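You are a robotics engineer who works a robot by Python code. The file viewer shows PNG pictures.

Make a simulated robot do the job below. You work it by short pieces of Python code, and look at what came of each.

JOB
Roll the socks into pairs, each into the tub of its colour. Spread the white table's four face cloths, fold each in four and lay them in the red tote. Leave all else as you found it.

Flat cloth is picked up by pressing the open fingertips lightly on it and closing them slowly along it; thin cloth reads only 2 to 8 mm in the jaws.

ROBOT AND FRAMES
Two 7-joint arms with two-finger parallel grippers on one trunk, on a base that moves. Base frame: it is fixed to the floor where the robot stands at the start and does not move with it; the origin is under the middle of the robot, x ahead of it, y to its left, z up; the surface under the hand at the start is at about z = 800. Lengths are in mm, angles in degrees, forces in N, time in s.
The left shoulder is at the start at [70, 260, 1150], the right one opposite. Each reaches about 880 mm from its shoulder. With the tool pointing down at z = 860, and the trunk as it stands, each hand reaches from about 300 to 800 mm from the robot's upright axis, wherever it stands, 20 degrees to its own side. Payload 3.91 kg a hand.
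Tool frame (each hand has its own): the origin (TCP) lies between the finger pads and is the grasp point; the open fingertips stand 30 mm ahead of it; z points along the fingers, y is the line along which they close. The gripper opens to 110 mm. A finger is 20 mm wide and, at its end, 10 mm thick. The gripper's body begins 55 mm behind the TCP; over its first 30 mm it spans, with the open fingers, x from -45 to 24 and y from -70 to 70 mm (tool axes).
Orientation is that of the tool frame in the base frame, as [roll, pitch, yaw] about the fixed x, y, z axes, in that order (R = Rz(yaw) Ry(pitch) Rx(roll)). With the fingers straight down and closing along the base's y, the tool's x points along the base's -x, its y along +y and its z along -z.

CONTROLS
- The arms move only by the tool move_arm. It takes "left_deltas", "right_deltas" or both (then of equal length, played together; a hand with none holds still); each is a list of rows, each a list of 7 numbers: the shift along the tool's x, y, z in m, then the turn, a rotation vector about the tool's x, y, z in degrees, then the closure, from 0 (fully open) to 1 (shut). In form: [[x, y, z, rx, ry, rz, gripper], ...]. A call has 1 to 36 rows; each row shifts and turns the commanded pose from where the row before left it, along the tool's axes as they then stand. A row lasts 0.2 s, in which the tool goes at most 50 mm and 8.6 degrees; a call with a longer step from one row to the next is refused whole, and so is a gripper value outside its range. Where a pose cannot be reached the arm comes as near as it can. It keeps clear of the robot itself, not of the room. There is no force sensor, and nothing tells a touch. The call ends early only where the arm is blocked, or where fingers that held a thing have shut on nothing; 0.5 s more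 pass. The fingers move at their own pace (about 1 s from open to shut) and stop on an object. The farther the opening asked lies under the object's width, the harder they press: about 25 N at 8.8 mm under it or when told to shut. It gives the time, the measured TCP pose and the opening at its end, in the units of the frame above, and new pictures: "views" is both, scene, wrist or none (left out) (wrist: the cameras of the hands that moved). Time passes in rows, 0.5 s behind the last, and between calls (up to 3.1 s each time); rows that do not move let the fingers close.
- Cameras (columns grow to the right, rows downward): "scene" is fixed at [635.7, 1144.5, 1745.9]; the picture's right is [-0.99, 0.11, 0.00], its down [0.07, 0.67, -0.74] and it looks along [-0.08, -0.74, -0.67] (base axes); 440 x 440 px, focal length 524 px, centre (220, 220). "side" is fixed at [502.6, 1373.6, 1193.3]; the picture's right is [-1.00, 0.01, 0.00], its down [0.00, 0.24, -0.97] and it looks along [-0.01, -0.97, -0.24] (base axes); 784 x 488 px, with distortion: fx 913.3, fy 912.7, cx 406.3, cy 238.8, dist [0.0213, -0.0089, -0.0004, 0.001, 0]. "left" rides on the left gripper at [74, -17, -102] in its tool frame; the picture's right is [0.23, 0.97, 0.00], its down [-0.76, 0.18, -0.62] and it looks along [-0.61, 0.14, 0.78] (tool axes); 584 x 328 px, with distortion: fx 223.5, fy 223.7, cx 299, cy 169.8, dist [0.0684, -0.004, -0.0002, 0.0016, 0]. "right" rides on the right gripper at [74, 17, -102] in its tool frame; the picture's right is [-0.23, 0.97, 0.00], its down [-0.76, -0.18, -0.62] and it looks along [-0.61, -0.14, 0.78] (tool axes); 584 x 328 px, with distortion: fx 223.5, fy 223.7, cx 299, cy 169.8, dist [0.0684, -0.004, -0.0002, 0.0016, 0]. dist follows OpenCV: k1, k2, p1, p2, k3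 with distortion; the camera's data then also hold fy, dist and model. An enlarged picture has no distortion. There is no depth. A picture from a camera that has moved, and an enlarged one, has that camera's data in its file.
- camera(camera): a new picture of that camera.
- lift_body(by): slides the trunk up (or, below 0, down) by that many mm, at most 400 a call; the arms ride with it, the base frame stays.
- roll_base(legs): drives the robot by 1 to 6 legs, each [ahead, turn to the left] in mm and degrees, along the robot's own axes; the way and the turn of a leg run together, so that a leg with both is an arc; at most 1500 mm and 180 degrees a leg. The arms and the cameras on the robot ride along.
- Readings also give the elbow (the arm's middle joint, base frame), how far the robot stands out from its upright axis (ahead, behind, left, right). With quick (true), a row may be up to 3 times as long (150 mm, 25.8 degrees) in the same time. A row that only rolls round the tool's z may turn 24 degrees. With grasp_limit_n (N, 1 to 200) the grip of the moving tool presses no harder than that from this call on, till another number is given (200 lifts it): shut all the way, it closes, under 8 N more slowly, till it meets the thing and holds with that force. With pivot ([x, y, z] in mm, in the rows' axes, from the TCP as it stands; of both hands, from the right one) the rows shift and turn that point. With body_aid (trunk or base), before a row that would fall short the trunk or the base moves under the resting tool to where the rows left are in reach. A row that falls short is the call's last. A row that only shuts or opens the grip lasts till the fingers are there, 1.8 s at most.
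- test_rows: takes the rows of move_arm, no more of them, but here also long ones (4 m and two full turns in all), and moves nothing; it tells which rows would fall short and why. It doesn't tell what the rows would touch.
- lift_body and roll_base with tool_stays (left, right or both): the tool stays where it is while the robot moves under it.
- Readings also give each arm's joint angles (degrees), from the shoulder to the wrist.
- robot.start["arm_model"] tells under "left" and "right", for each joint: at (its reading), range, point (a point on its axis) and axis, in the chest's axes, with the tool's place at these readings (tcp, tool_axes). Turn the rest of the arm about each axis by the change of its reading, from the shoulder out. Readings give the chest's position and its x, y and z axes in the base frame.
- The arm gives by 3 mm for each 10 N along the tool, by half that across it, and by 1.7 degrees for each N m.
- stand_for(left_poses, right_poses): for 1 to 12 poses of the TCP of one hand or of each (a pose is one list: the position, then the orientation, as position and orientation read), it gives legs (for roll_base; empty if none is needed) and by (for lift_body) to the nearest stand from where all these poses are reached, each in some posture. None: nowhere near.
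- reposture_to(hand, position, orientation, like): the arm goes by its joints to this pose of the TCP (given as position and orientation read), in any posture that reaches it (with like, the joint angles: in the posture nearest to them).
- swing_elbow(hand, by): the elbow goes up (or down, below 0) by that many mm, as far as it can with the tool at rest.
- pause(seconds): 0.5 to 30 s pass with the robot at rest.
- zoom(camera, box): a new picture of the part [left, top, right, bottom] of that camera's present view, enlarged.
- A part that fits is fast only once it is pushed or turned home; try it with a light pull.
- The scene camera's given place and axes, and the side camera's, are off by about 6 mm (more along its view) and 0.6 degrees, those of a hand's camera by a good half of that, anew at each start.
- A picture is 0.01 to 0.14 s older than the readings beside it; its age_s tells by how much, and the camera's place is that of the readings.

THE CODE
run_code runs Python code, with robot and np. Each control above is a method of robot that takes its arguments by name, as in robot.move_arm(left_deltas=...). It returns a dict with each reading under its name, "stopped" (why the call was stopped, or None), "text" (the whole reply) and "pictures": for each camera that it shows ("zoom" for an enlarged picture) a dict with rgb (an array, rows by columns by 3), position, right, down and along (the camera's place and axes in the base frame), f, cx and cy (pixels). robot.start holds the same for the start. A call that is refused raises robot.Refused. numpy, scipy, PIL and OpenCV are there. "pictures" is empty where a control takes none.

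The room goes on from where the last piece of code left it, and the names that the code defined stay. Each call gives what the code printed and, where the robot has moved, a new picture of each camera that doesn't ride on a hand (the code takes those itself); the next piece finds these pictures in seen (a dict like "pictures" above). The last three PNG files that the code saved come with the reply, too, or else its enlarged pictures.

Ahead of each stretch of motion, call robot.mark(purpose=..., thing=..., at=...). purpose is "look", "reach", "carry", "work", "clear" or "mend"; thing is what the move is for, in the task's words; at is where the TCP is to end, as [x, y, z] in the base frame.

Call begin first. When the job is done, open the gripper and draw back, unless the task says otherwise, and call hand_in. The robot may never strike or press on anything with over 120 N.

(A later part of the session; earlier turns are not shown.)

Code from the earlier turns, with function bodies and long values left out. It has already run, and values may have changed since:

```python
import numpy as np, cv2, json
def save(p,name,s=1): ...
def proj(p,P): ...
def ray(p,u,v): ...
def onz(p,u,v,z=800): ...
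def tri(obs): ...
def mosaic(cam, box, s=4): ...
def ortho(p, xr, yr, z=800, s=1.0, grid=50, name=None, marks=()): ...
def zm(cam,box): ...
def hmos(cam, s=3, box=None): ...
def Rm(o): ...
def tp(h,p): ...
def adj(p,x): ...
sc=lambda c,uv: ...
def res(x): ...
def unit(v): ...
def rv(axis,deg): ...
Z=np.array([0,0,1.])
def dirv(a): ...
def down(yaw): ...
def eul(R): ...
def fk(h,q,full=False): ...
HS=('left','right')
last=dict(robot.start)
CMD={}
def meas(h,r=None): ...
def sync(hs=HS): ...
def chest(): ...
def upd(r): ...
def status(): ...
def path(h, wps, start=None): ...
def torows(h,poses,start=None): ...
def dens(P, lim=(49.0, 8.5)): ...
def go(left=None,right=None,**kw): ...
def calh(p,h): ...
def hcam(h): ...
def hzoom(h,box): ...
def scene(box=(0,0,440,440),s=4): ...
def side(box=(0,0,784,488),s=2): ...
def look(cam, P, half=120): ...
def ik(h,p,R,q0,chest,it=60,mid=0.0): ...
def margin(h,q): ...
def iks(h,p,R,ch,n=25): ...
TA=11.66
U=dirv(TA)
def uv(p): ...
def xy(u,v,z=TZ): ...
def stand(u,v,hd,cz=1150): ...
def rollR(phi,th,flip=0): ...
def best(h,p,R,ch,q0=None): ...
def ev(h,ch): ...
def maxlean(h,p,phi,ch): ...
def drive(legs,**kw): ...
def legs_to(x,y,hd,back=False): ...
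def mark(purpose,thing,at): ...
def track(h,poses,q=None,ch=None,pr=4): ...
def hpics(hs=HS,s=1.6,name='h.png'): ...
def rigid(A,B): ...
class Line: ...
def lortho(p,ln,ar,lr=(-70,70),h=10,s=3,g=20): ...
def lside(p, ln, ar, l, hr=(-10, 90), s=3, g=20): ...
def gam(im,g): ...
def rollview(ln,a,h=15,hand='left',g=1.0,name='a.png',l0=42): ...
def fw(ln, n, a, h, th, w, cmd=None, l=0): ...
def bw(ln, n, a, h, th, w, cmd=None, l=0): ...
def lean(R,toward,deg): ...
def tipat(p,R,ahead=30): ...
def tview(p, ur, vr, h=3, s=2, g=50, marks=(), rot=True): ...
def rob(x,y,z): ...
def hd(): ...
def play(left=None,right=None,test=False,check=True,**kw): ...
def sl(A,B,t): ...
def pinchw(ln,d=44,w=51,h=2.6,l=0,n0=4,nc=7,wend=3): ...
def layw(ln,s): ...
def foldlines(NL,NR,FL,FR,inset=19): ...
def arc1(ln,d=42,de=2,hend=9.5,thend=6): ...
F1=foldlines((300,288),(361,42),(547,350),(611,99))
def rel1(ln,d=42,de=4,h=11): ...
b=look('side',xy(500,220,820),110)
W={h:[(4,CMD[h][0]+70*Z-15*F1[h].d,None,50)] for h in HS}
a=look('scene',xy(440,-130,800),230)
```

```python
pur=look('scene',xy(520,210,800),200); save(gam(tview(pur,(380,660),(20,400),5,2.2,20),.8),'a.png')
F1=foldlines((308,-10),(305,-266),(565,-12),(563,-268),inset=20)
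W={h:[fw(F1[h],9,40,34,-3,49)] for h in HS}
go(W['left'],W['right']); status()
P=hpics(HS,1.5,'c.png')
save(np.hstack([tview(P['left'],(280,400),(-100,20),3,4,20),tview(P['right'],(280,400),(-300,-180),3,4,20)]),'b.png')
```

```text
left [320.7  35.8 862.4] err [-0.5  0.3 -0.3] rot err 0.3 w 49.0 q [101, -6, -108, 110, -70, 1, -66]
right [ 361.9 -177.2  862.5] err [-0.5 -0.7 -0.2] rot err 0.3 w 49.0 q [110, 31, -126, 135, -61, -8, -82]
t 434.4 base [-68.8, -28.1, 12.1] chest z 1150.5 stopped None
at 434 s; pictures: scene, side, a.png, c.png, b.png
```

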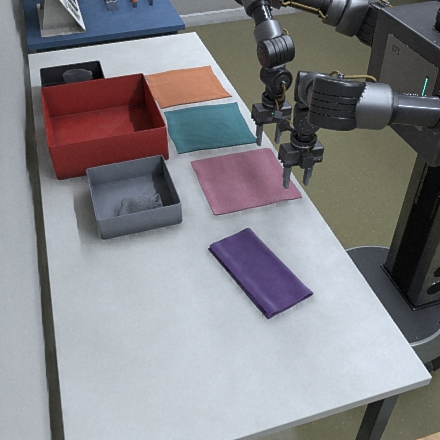

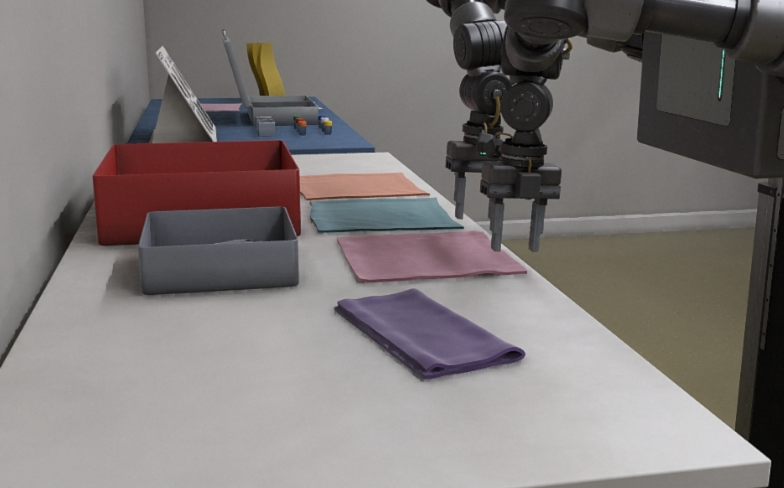

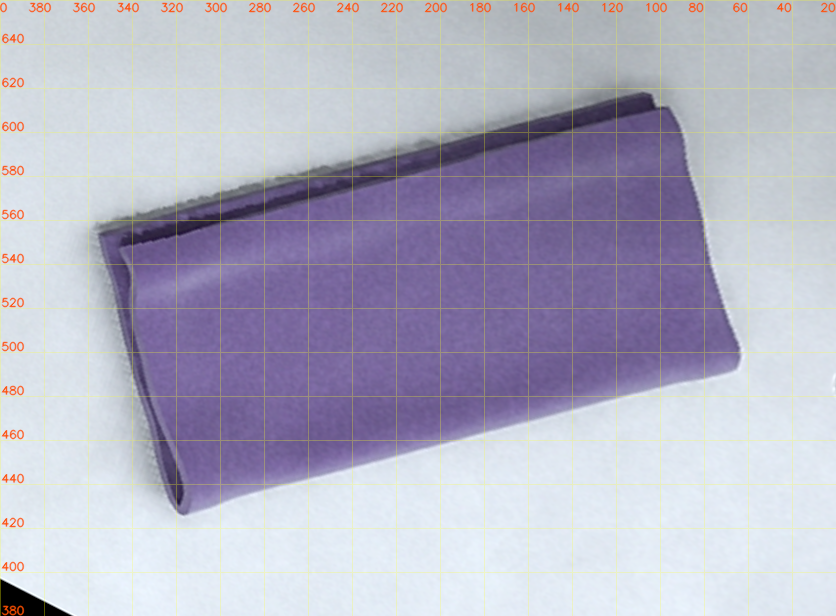

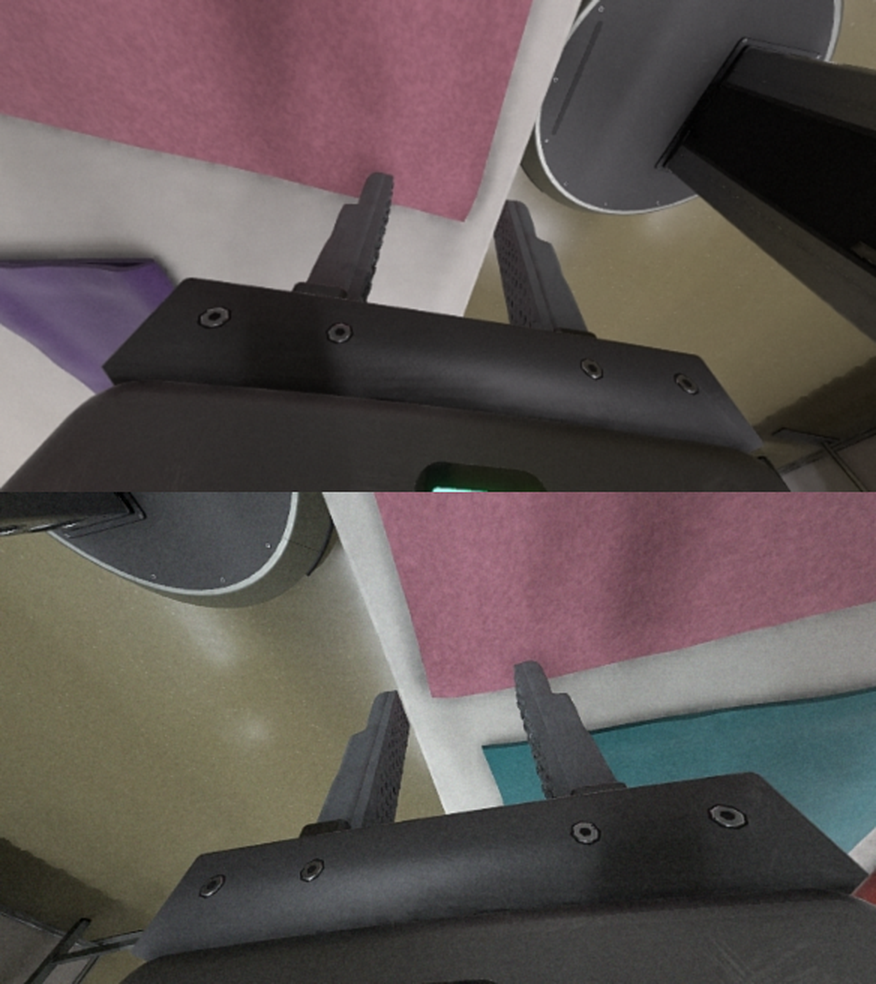

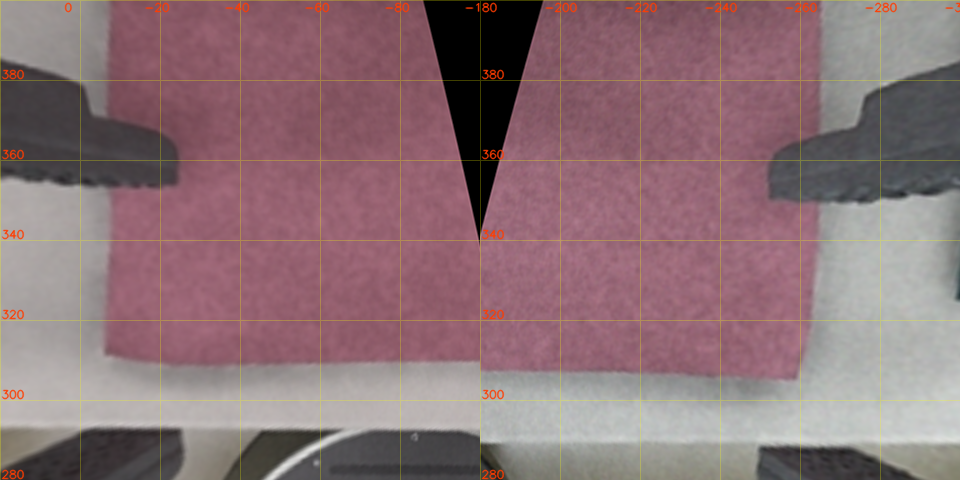

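```python
F1=foldlines((309,-7),(306,-262),(565,-11),(563,-267),inset=20)
W={h:pinchw(F1[h],40,48,nc=8) for h in HS}
mark('reach','pink face cloth',W['left'][-1][1])
go(W['left'],W['right']); status()
b=look('side',xy(350,-100,820),80); save(gam(b['rgb'],.8),'c.png')
assert all(2<last[h+'_gripper_width']<12 for h in HS)
W={h:arc1(F1[h],40,de=5,hend=15,thend=8) for h in HS}
mark('work','pink face cloth: first fold',W['left'][-1][1])
go(W['left'],W['right']); status()
b=look('side',xy(500,-100,820),100); save(gam(b['rgb'],.8),'b.png'); P=hpics(HS,1.5,'h.png')
save(np.hstack([tview(P['left'],(400,600),(-100,30),3,3,20),tview(P['right'],(400,600),(-300,-170),3,3,20)]),'a.png')
```

```text
left [342.   42.7 832.8] err [-0.6  0.1  0.5] rot err 0.5 w 8.4 q [98, -6, -112, 106, -68, -4, -70]
right [ 383.  -169.9  833.1] err [-0.6 -1.3  0.8] rot err 0.2 w 4.5 q [104, 31, -126, 130, -60, -14, -86]
t 437.4 base [-68.8, -28.1, 12.1] chest z 1152.5 stopped None
left [528.5  77.9 845. ] err [-0.7 -0.1  0.3] rot err 0.6 w 5.9 q [94, -23, -141, 33, -63, 52, -117]
right [ 570.4 -134.4  844.7] err [-0.8 -0.7 -0. ] rot err 0.4 w 4.5 q [101, 16, -128, 69, -65, 28, -126]
t 440.2 base [-68.9, -28.1, 12.1] chest z 1151.2 stopped None
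at 440 s; pictures: scene, side, b.png, h.png, a.png
```

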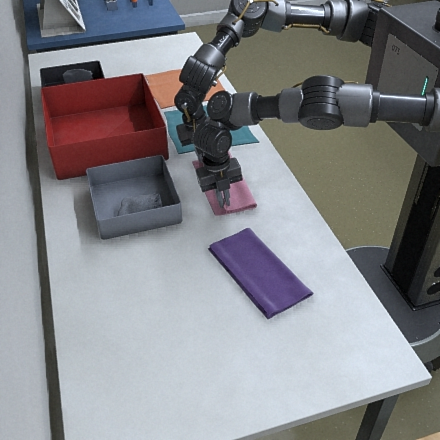

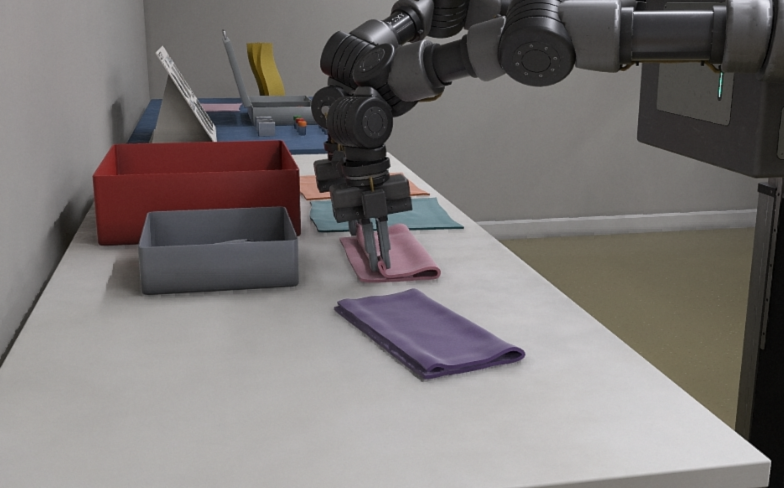

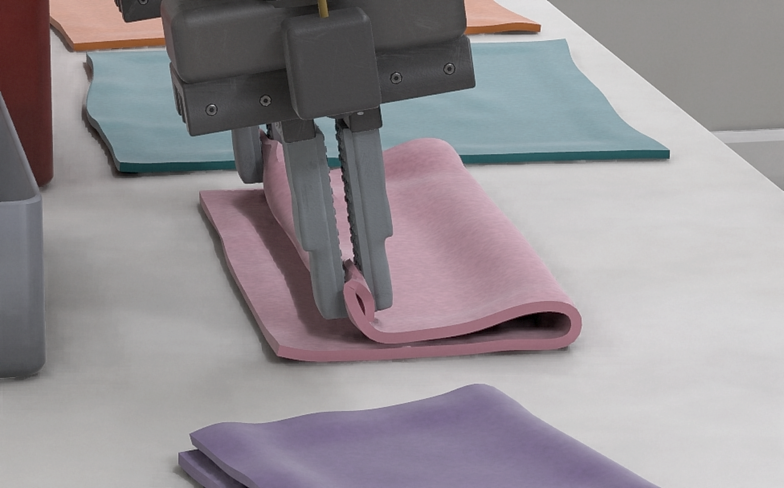

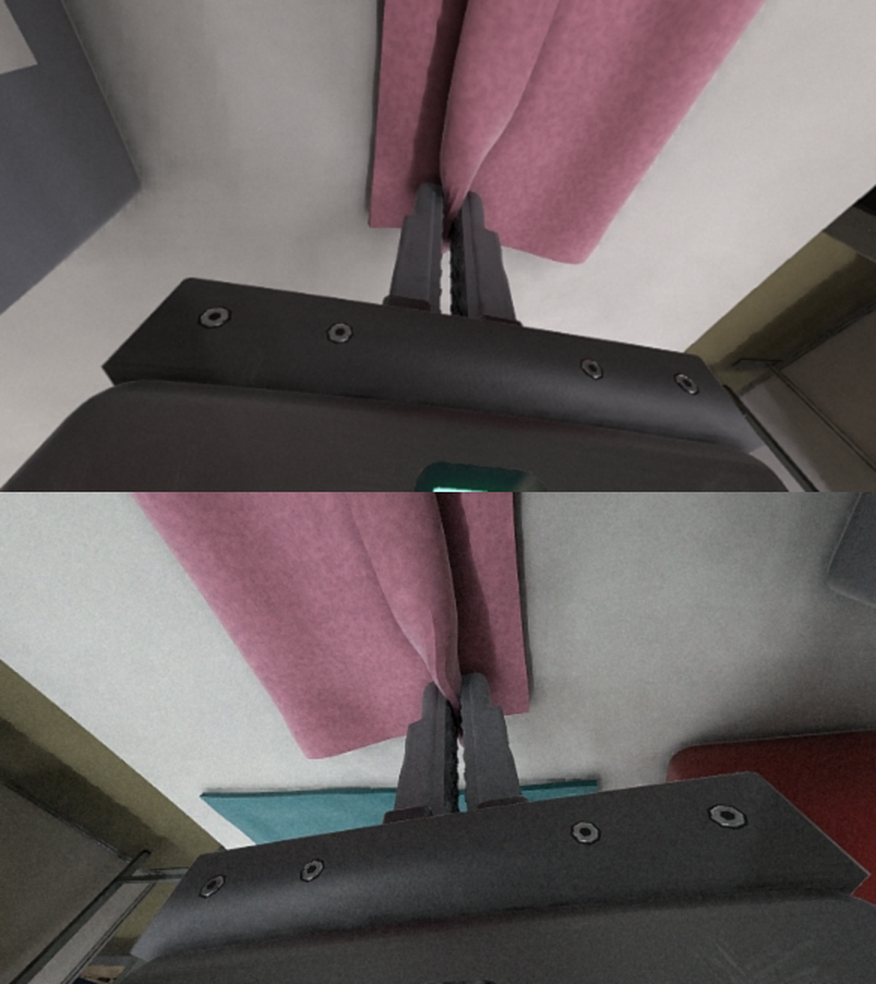

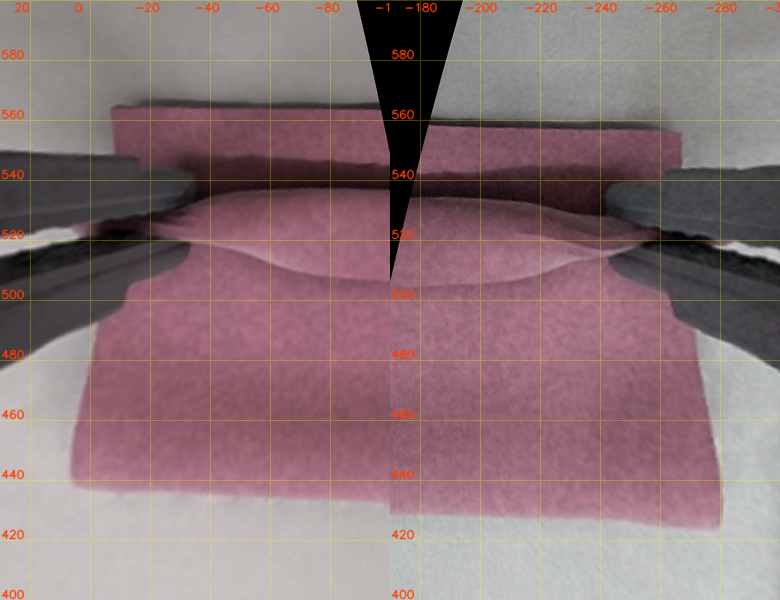

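```python
def rel1(ln,d=40,de=5,h=14,w=50):
    a=ln.L-d+de
    return [bw(ln,6,a-2,h,0,w),bw(ln,1,a-2,h,0,w)]
W={h:rel1(F1[h]) for h in HS}
mark('work','pink face cloth: first fold',W['left'][-1][1])
go(W['left'],W['right']); status()
b=look('side',xy(500,-100,820),100); save(gam(b['rgb'],.8),'b.png'); P=hpics(HS,1.5,'h.png')
save(np.hstack([tview(P['left'],(400,600),(-100,30),5,3,20),tview(P['right'],(400,600),(-300,-170),5,3,20)]),'a.png')
```

```text
left [547.4  82.  843.6] err [-0.3  0.4 -0.4] rot err 0.3 w 50.4 q [95, -20, -133, 38, -63, 37, -116]
right [ 589.6 -131.5  844.1] err [-0.1 -1.2  0.1] rot err 0.2 w 50.4 q [101, 18, -126, 72, -61, 20, -123]
t 441.7 base [-68.8, -28.1, 12.1] chest z 1151.2 stopped None
at 442 s; pictures: scene, side, b.png, h.png, a.png
```

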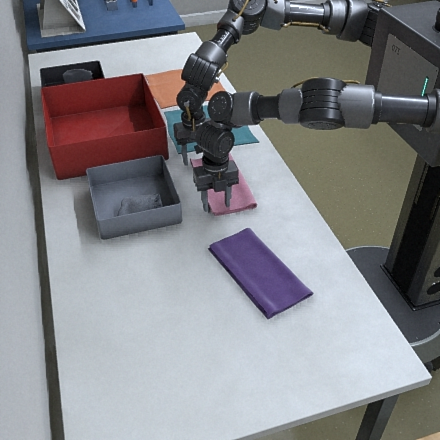

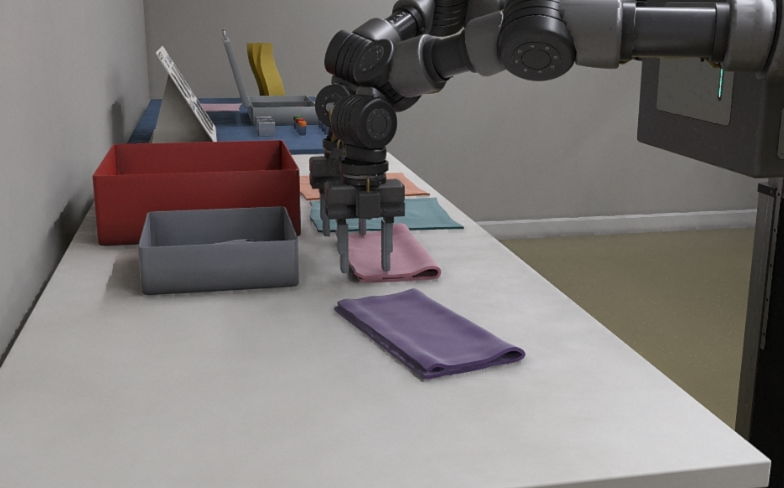

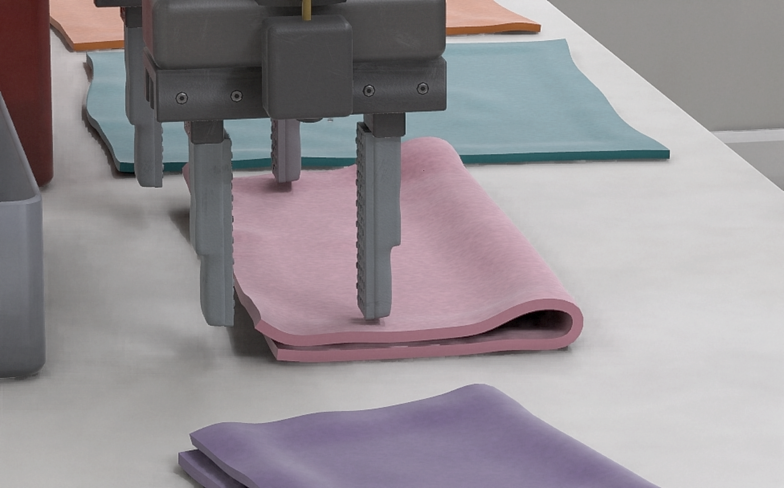

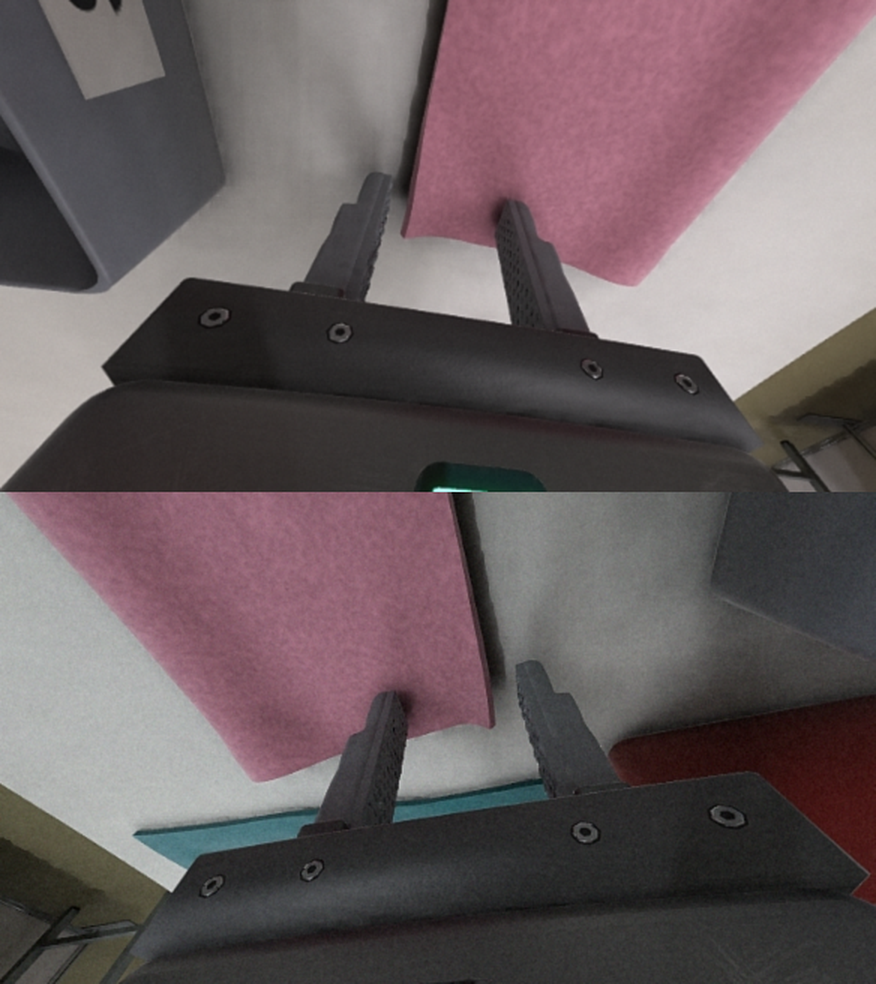

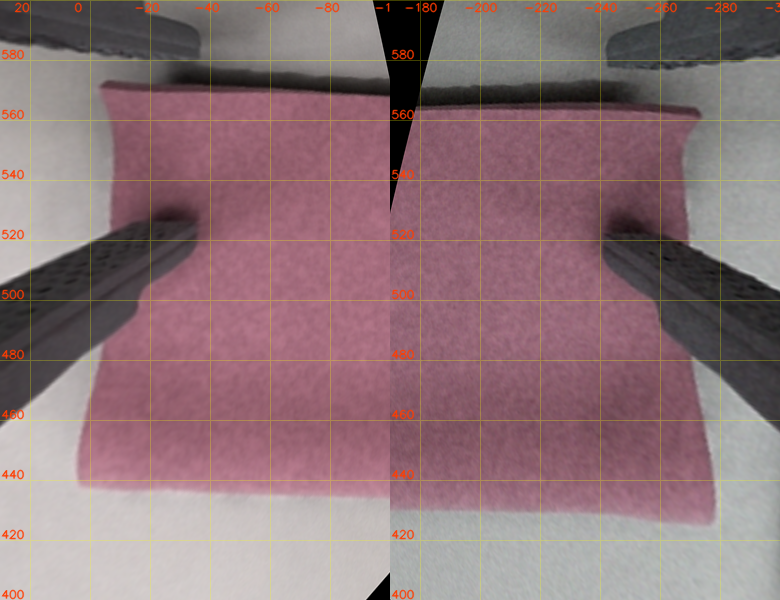

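```python
def sline(A,B,flip):
    A,B=xy(*A),xy(*B); d=B-A; ln=Line(A,np.degrees(np.arctan2(d[1],d[0])),flip); ln.L=np.linalg.norm(d); return ln
F2={'left':sline((491,337),(556,86),180),'right':sline((497,-267),(503,-8),0)}
W={}
for h in HS:
    p,R,w=CMD[h]; e=fw(F2[h],12,46,48,-5.5,56)
    W[h]=[(3,p+45*Z-8*U,sl(R,e[2],.08),52),e]
mark('reach','purple and pink face cloths',W['left'][-1][1])
go(W['left'],W['right']); status()
P=hpics(HS,1.5,'h.png')
save(np.hstack([gam(tview(P['left'],(400,600),(230,400),5,3,20),.8),tview(P['right'],(400,600),(-330,-160),5,3,20)]),'a.png')
a=look('scene',xy(500,-130,800),200); save(tview(a,(380,620),(-330,40),5,2.2,20),'b.png')
```

```text
left [420.9 415.7 875.9] err [1.4 0.1 0.7] rot err 0.4 w 56.3 q [101, 40, -113, 88, -70, 11, -28]
right [ 537.7 -147.3  875.4] err [-0.3 -1.3  0.2] rot err 0.2 w 56.3 q [100, 31, -110, 90, -70, 11, -29]
t 445.3 base [-68.8, -28.1, 12.1] chest z 1151.1 stopped None
at 445 s; pictures: scene, side, h.png, a.png, b.png
```

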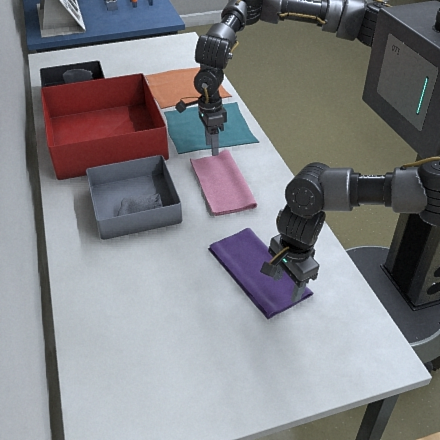

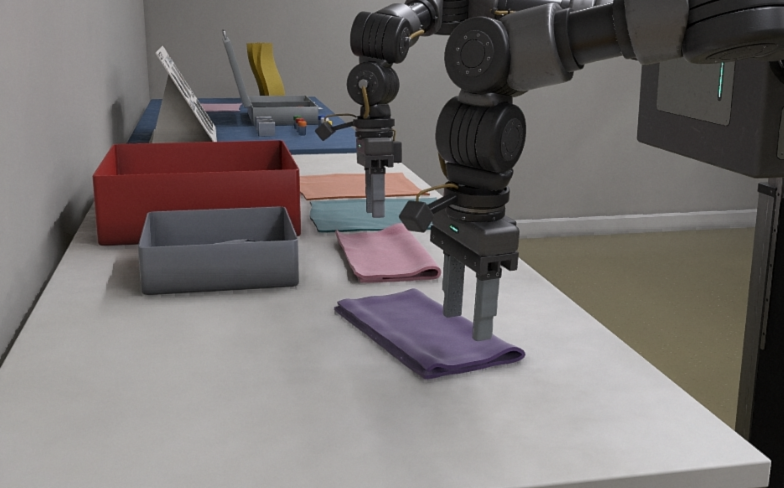

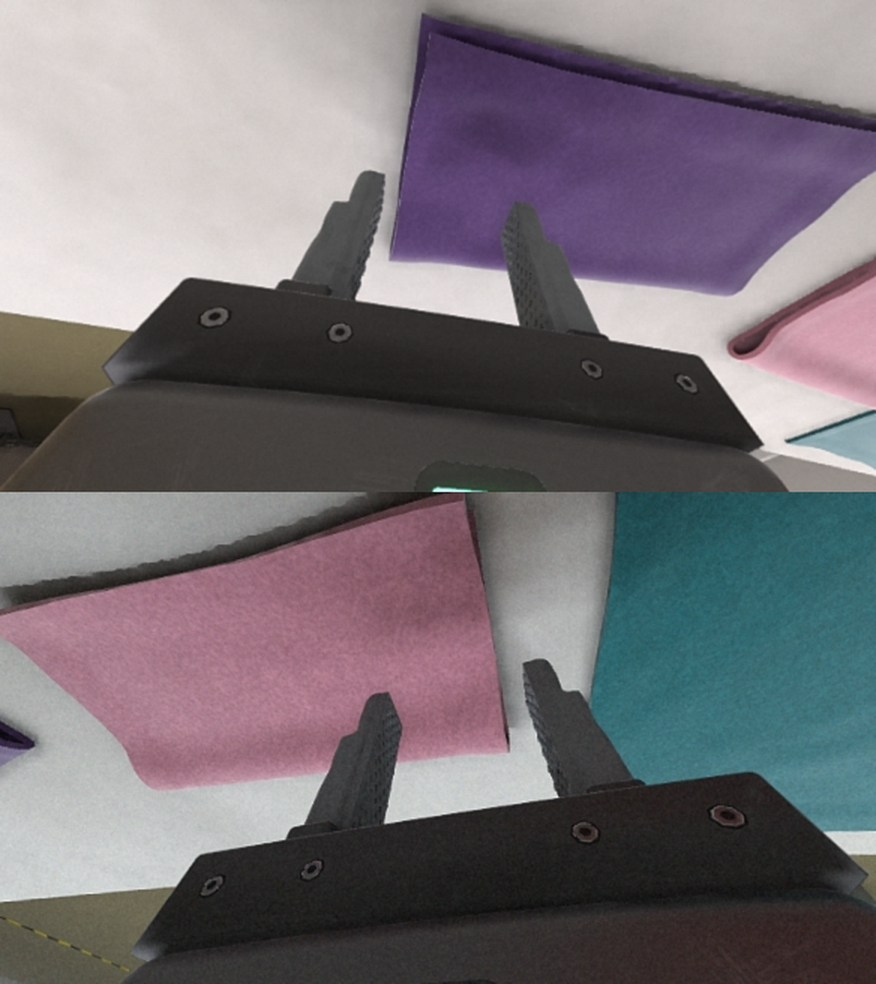

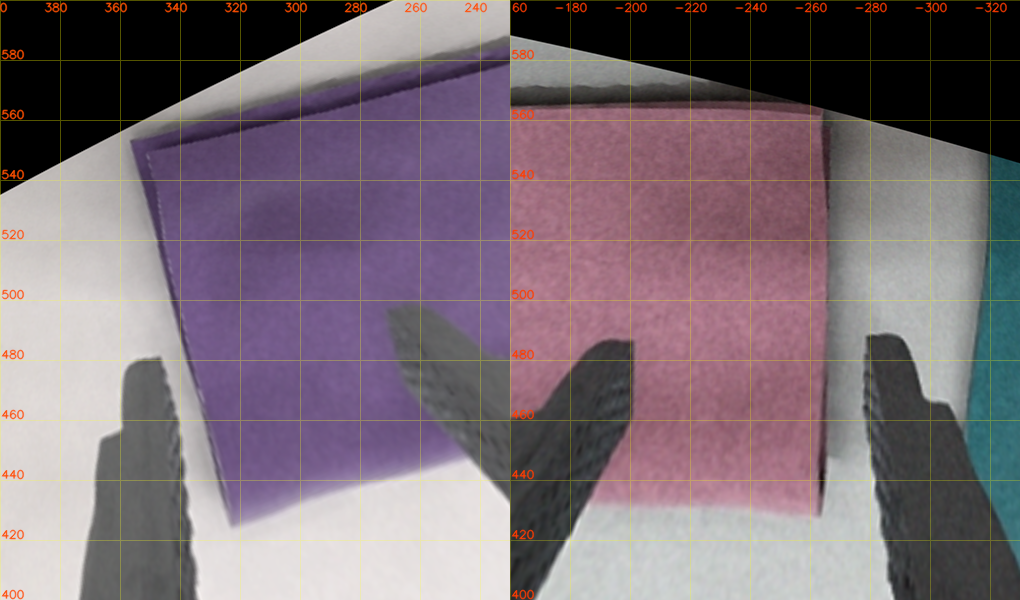

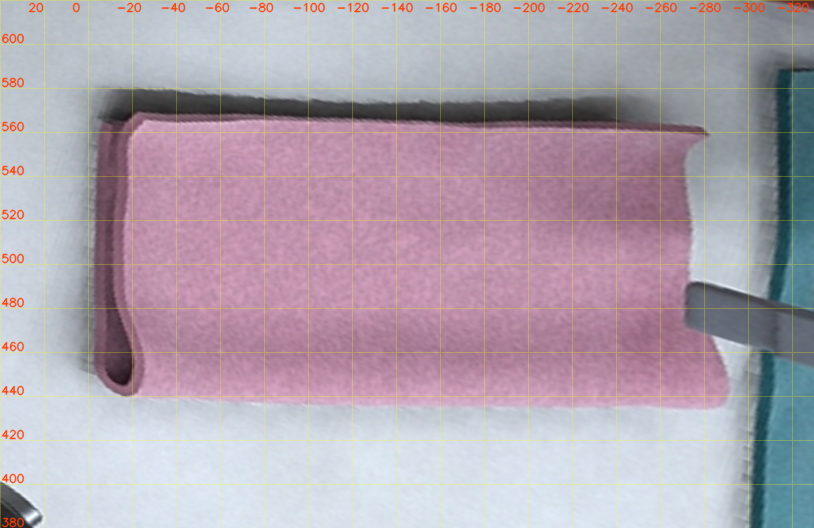

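```python
F2={'left':sline((490,339),(555,86),180),'right':sline((497,-267),(503,-8),0)}
def pinch2(ln,d=46,w=55,h=6.2,wend=9):
    t0=-np.degrees(np.arcsin((h-.9)/w))
    return [fw(ln,4,d,h,t0,w),fw(ln,1,d,h,t0,w),fw(ln,4,d,h,-8.5,32),fw(ln,4,d,h,-12,wend),fw(ln,2,d,h,-12,wend,0),fw(ln,1,d,h,-12,wend,0)]
W={h:pinch2(F2[h])+[F2[h].wp(3,52,34,-8,0)] for h in HS}
mark('reach','purple and pink face cloths',W['left'][-2][1])
go(W['left'],W['right']); status()
P=hpics(HS,1.5,'h.png')
a=look('scene',F2['left'].pt(50,20),100); c=look('scene',F2['right'].pt(50,20),100); save(np.hstack([gam(a['rgb'],.7),c['rgb']]),'a.png',1.3)
b=look('side',F2['left'].pt(40,25),60); save(gam(b['rgb'],.7),'b.png')
```

```text
left [433.8 387.8 864.5] err [ 1.4 -0.3  0.8] rot err 0.3 w 8.4 q [98, 39, -110, 88, -68, 10, -26]
right [ 532.2 -114.9  864.4] err [ 0.1 -0.9  0.7] rot err 0.2 w 7.3 q [97, 29, -108, 89, -68, 10, -28]
t 450.3 base [-68.8, -28.1, 12.1] chest z 1151.1 stopped None
at 450 s; pictures: scene, side, h.png, a.png, b.png
```

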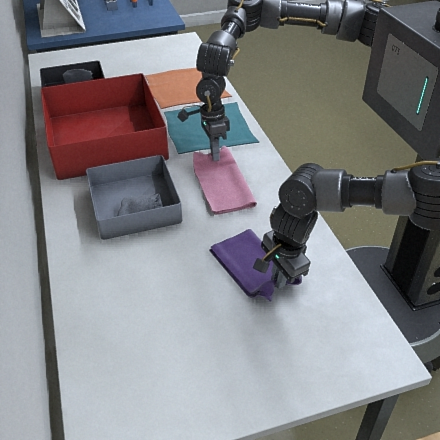

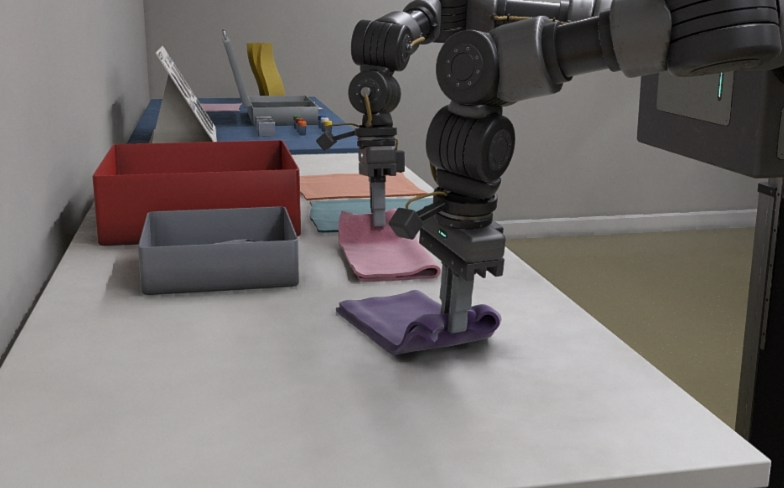

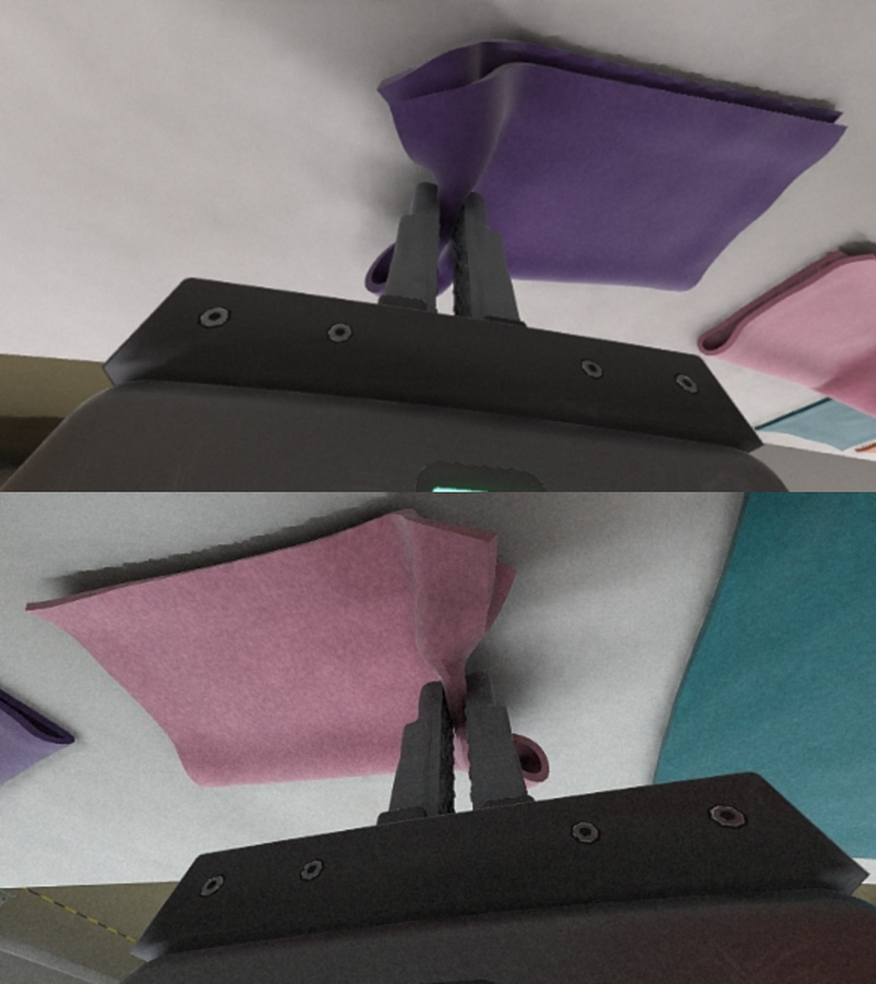

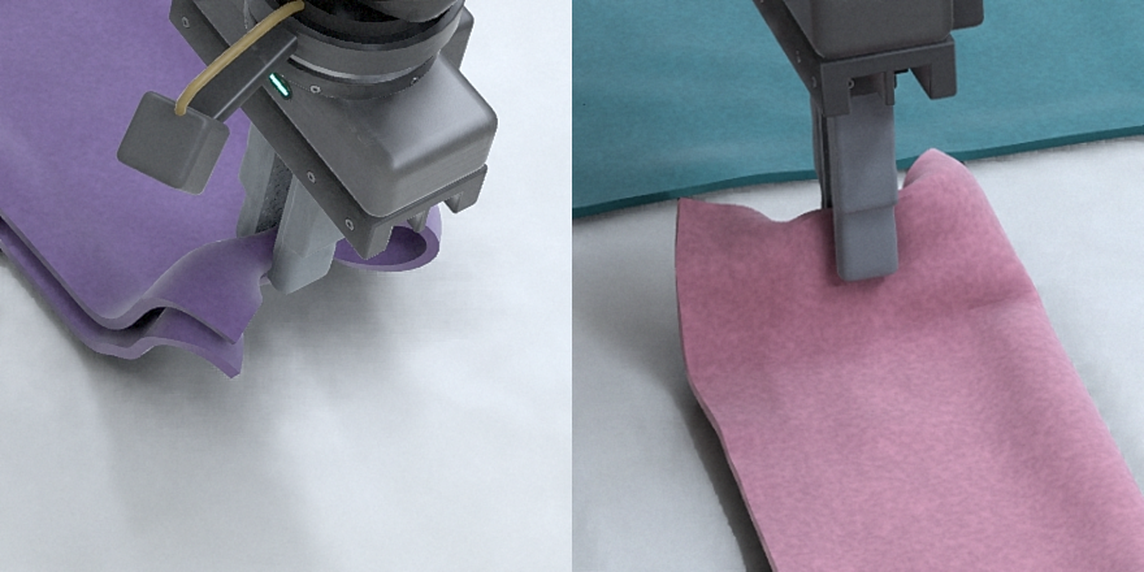

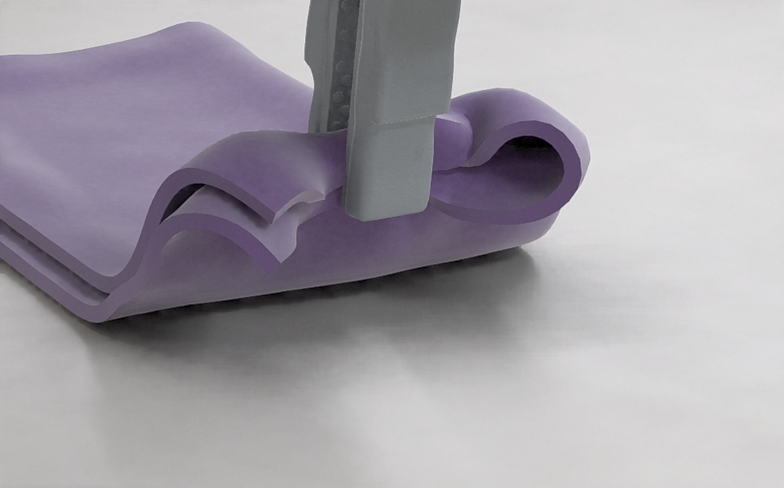

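```python
def arc2(ln,d=46,de=2,hend=26,thend=15):
    L=ln.L; r=L/2-d
    return [ln.wp(2,d+.42*r,64,-3,0),ln.wp(2,L/2+3,80,4,0),ln.wp(2,L/2+.55*r,66,11,0),ln.wp(3,L-d+de,hend,thend,0)]
W=arc2(F2['left'])
mark('work','purple face cloth: second fold',W[-1][1])
go(W,None); status()
P=hpics(['left'],1.5,'h.png')
a=look('scene',F2['left'].pt(190,20),120); save(gam(a['rgb'],.7),'a.png',1.5)
save(gam(tview(P['left'],(440,650),(40,260),6,3,20),.8),'b.png')
```

```text
left [510.1 228.8 855.5] err [-0.1 -0.1  0.5] rot err 0.6 w 8.0 q [100, -7, -133, 54, -74, 29, -17]
right [ 531.9 -114.6  864.5] err [-0.2 -0.6  0.8] rot err 0.1 w 7.3 q [97, 29, -108, 89, -68, 10, -28]
t 452.5 base [-68.9, -28.1, 12.1] chest z 1151.6 stopped None
at 453 s; pictures: scene, side, h.png, a.png, b.png
```

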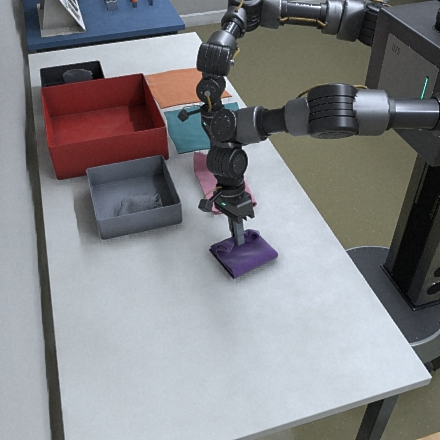

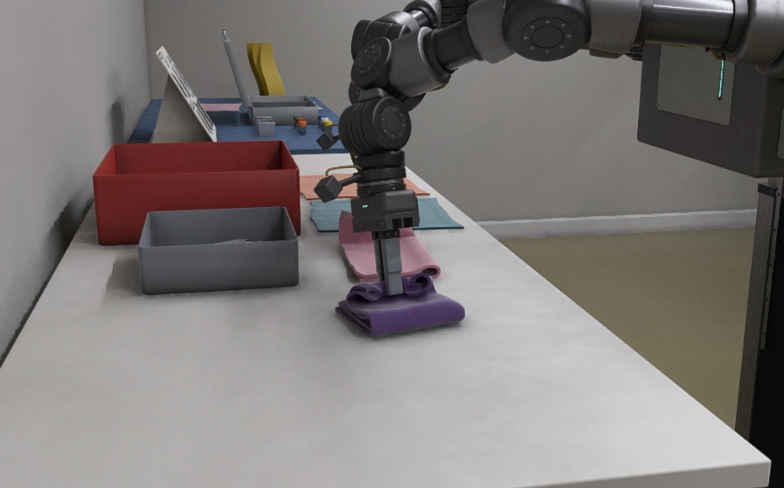

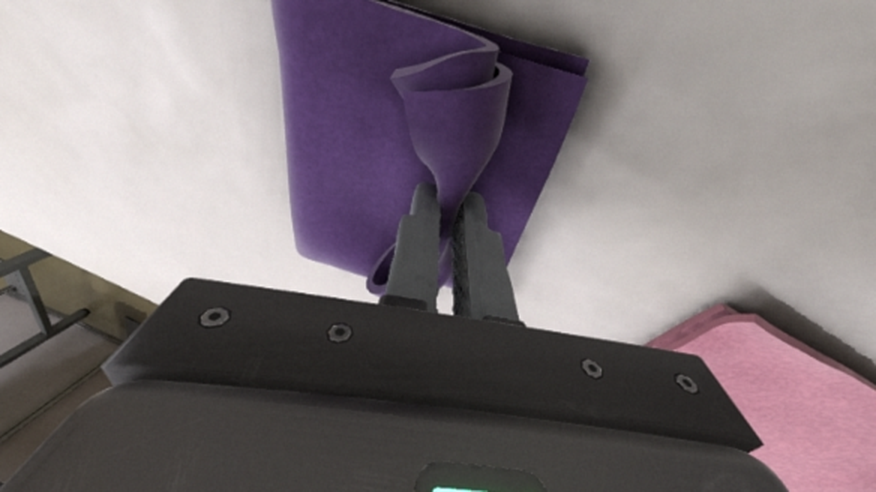

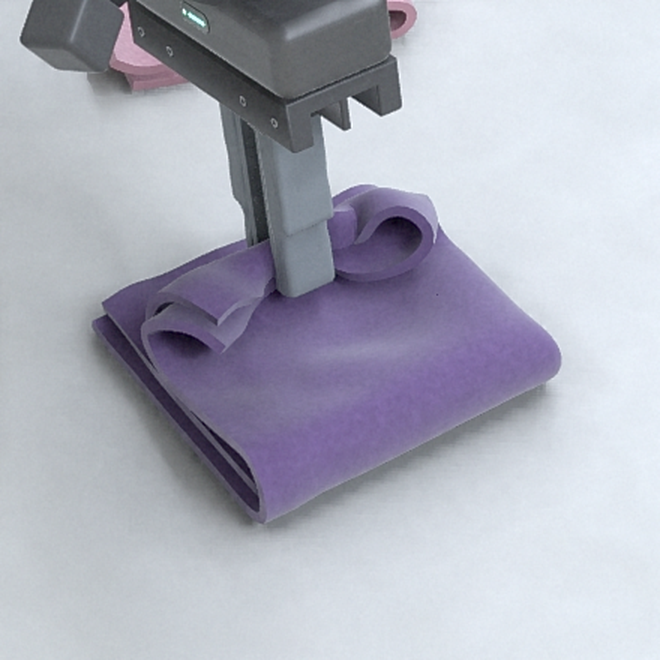

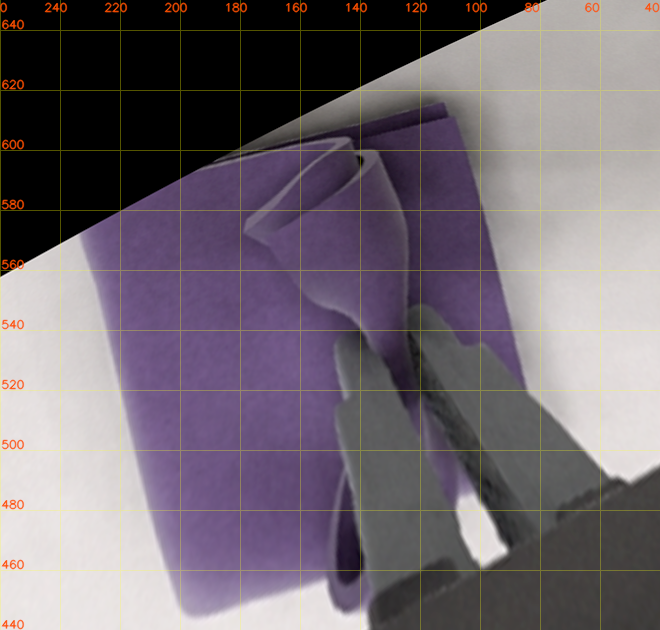

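```python
ln=F2['left']
W=[ln.wp(2,206,25,15,0),bw(ln,6,202,24,6,58),bw(ln,1,202,24,6,58)]
mark('work','purple face cloth: second fold',W[-1][1])
go(W,None); status()
P=hpics(['left'],1.5,'h.png')
a=look('scene',F2['left'].pt(190,20),120); save(gam(a['rgb'],.7),'a.png',1.5)
save(gam(tview(P['left'],(440,650),(40,260),12,3,20),.8),'b.png')
```

```text
left [514.7 220.7 851.5] err [ 0.5 -0.2  0.7] rot err 0.5 w 57.4 q [100, 0, -126, 61, -68, 24, -14]
right [ 532.  -114.6  864.4] err [-0.1 -0.6  0.7] rot err 0.1 w 7.3 q [97, 29, -108, 89, -68, 10, -28]
t 454.6 base [-68.8, -28.1, 12.1] chest z 1151.5 stopped None
at 455 s; pictures: scene, side, h.png, a.png, b.png
```

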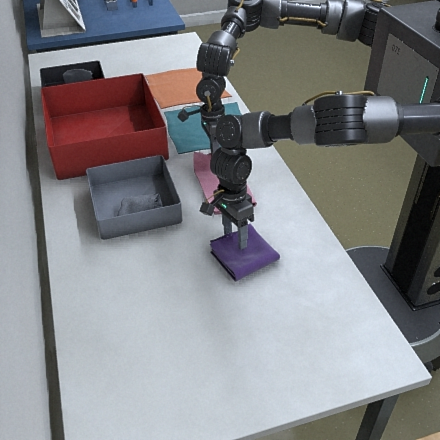

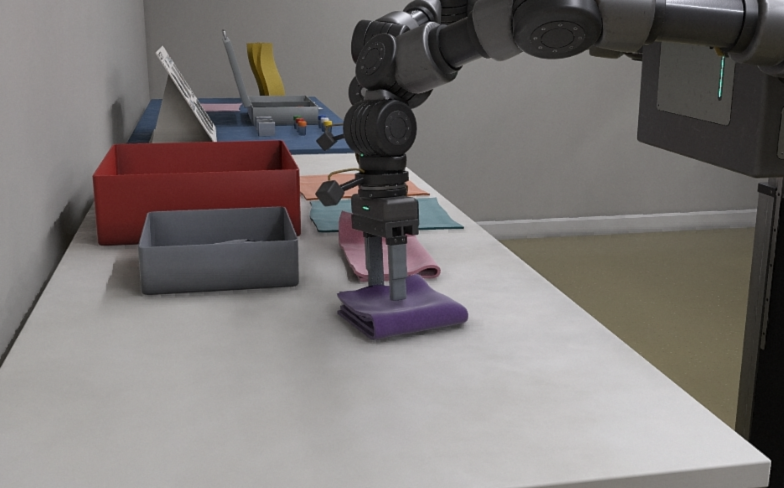

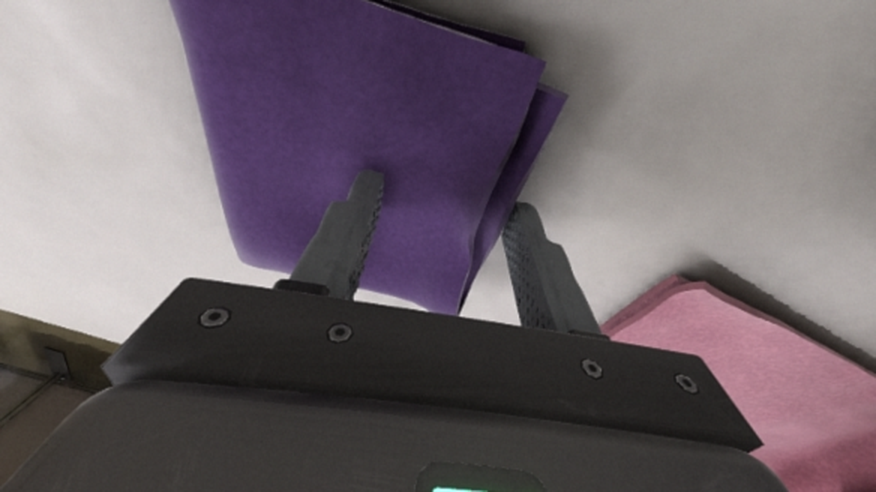

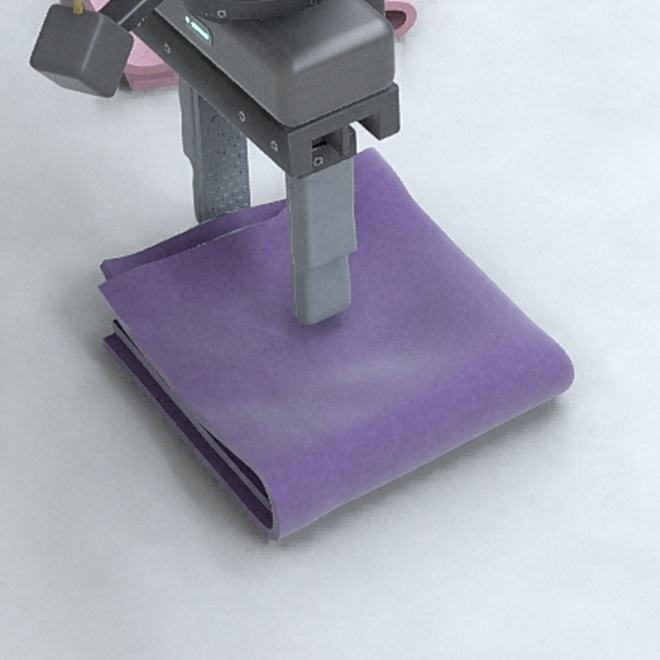

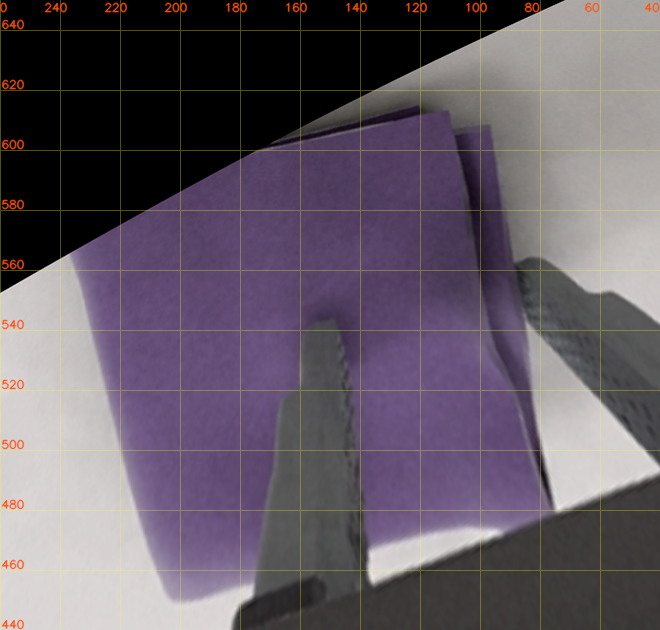

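```python
a=look('scene',F2['left'].pt(240,15,55),45); b=look('side',F2['left'].pt(200,15,20),45); z=hzoom('left',[290,0,410,100])
save(gam(a['rgb'],.6),'a.png',1.5); save(gam(b['rgb'],.6),'b.png'); save(gam(z['rgb'],.55),'c.png',1.5); print(z['rgb'].shape)
```

```text
(327, 584, 3)
at 455 s; pictures: a.png, b.png, c.png
```

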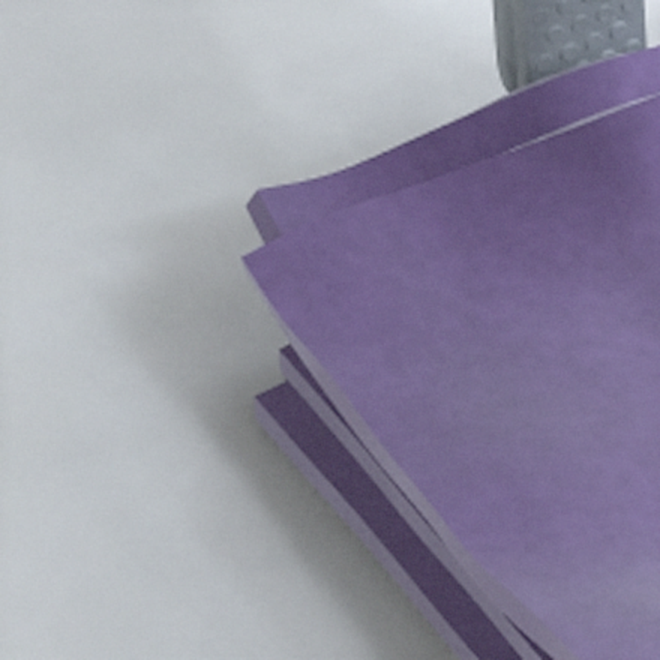

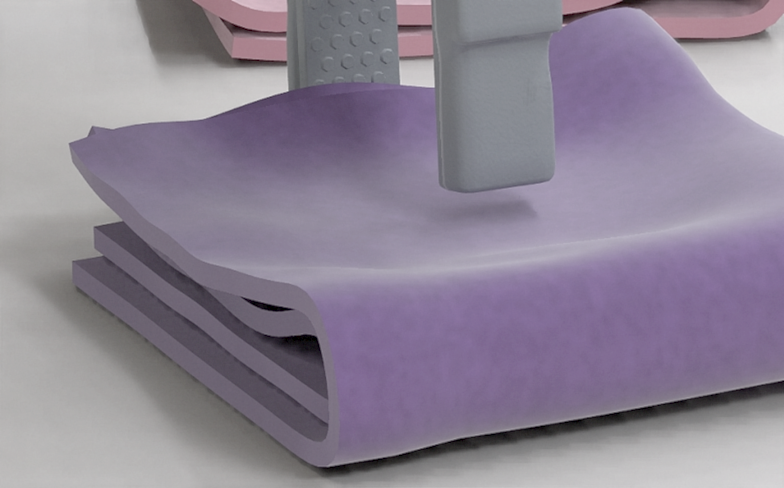

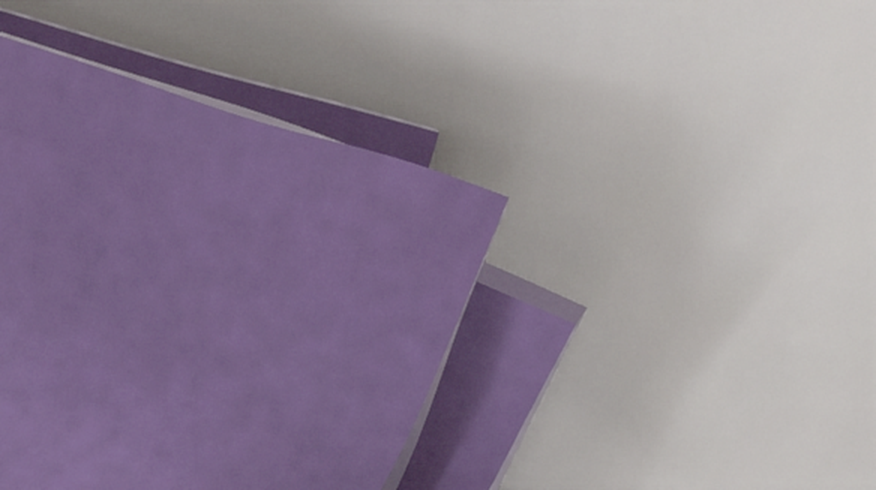

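```python
for nm,obs in (('1',[(a,256/1.5,398/1.5),(b,72,261),(z,438/1.5,132/1.5)]),('2',[(a,281/1.5,350/1.5),(b,94,226)]),('3',[(a,260/1.5,190/1.5),(b,93,127),(z,580/1.5,322/1.5)]),('4',[(a,242/1.5,259/1.5),(b,69,144),(z,508/1.5,198/1.5)])):
    X,e=tri(obs); print(nm,F2['left'].loc(X).round(1),np.round(e,1))
X=onz(b,330,466,800); print(F2['left'].loc(X))
```

```text
1 [243.5   6.2  66.5] [0.2 0.1 0.2]
2 [245.   11.9  61.6] [0.1 0.1]
3 [261.2  25.9  55. ] [0.3 0.3 0.3]
4 [249.9  27.   64.3] [0.3 0.1 0.2]
[139.25049714   0.          61.29774949]
at 455 s; pictures: none, as the robot has not moved
```

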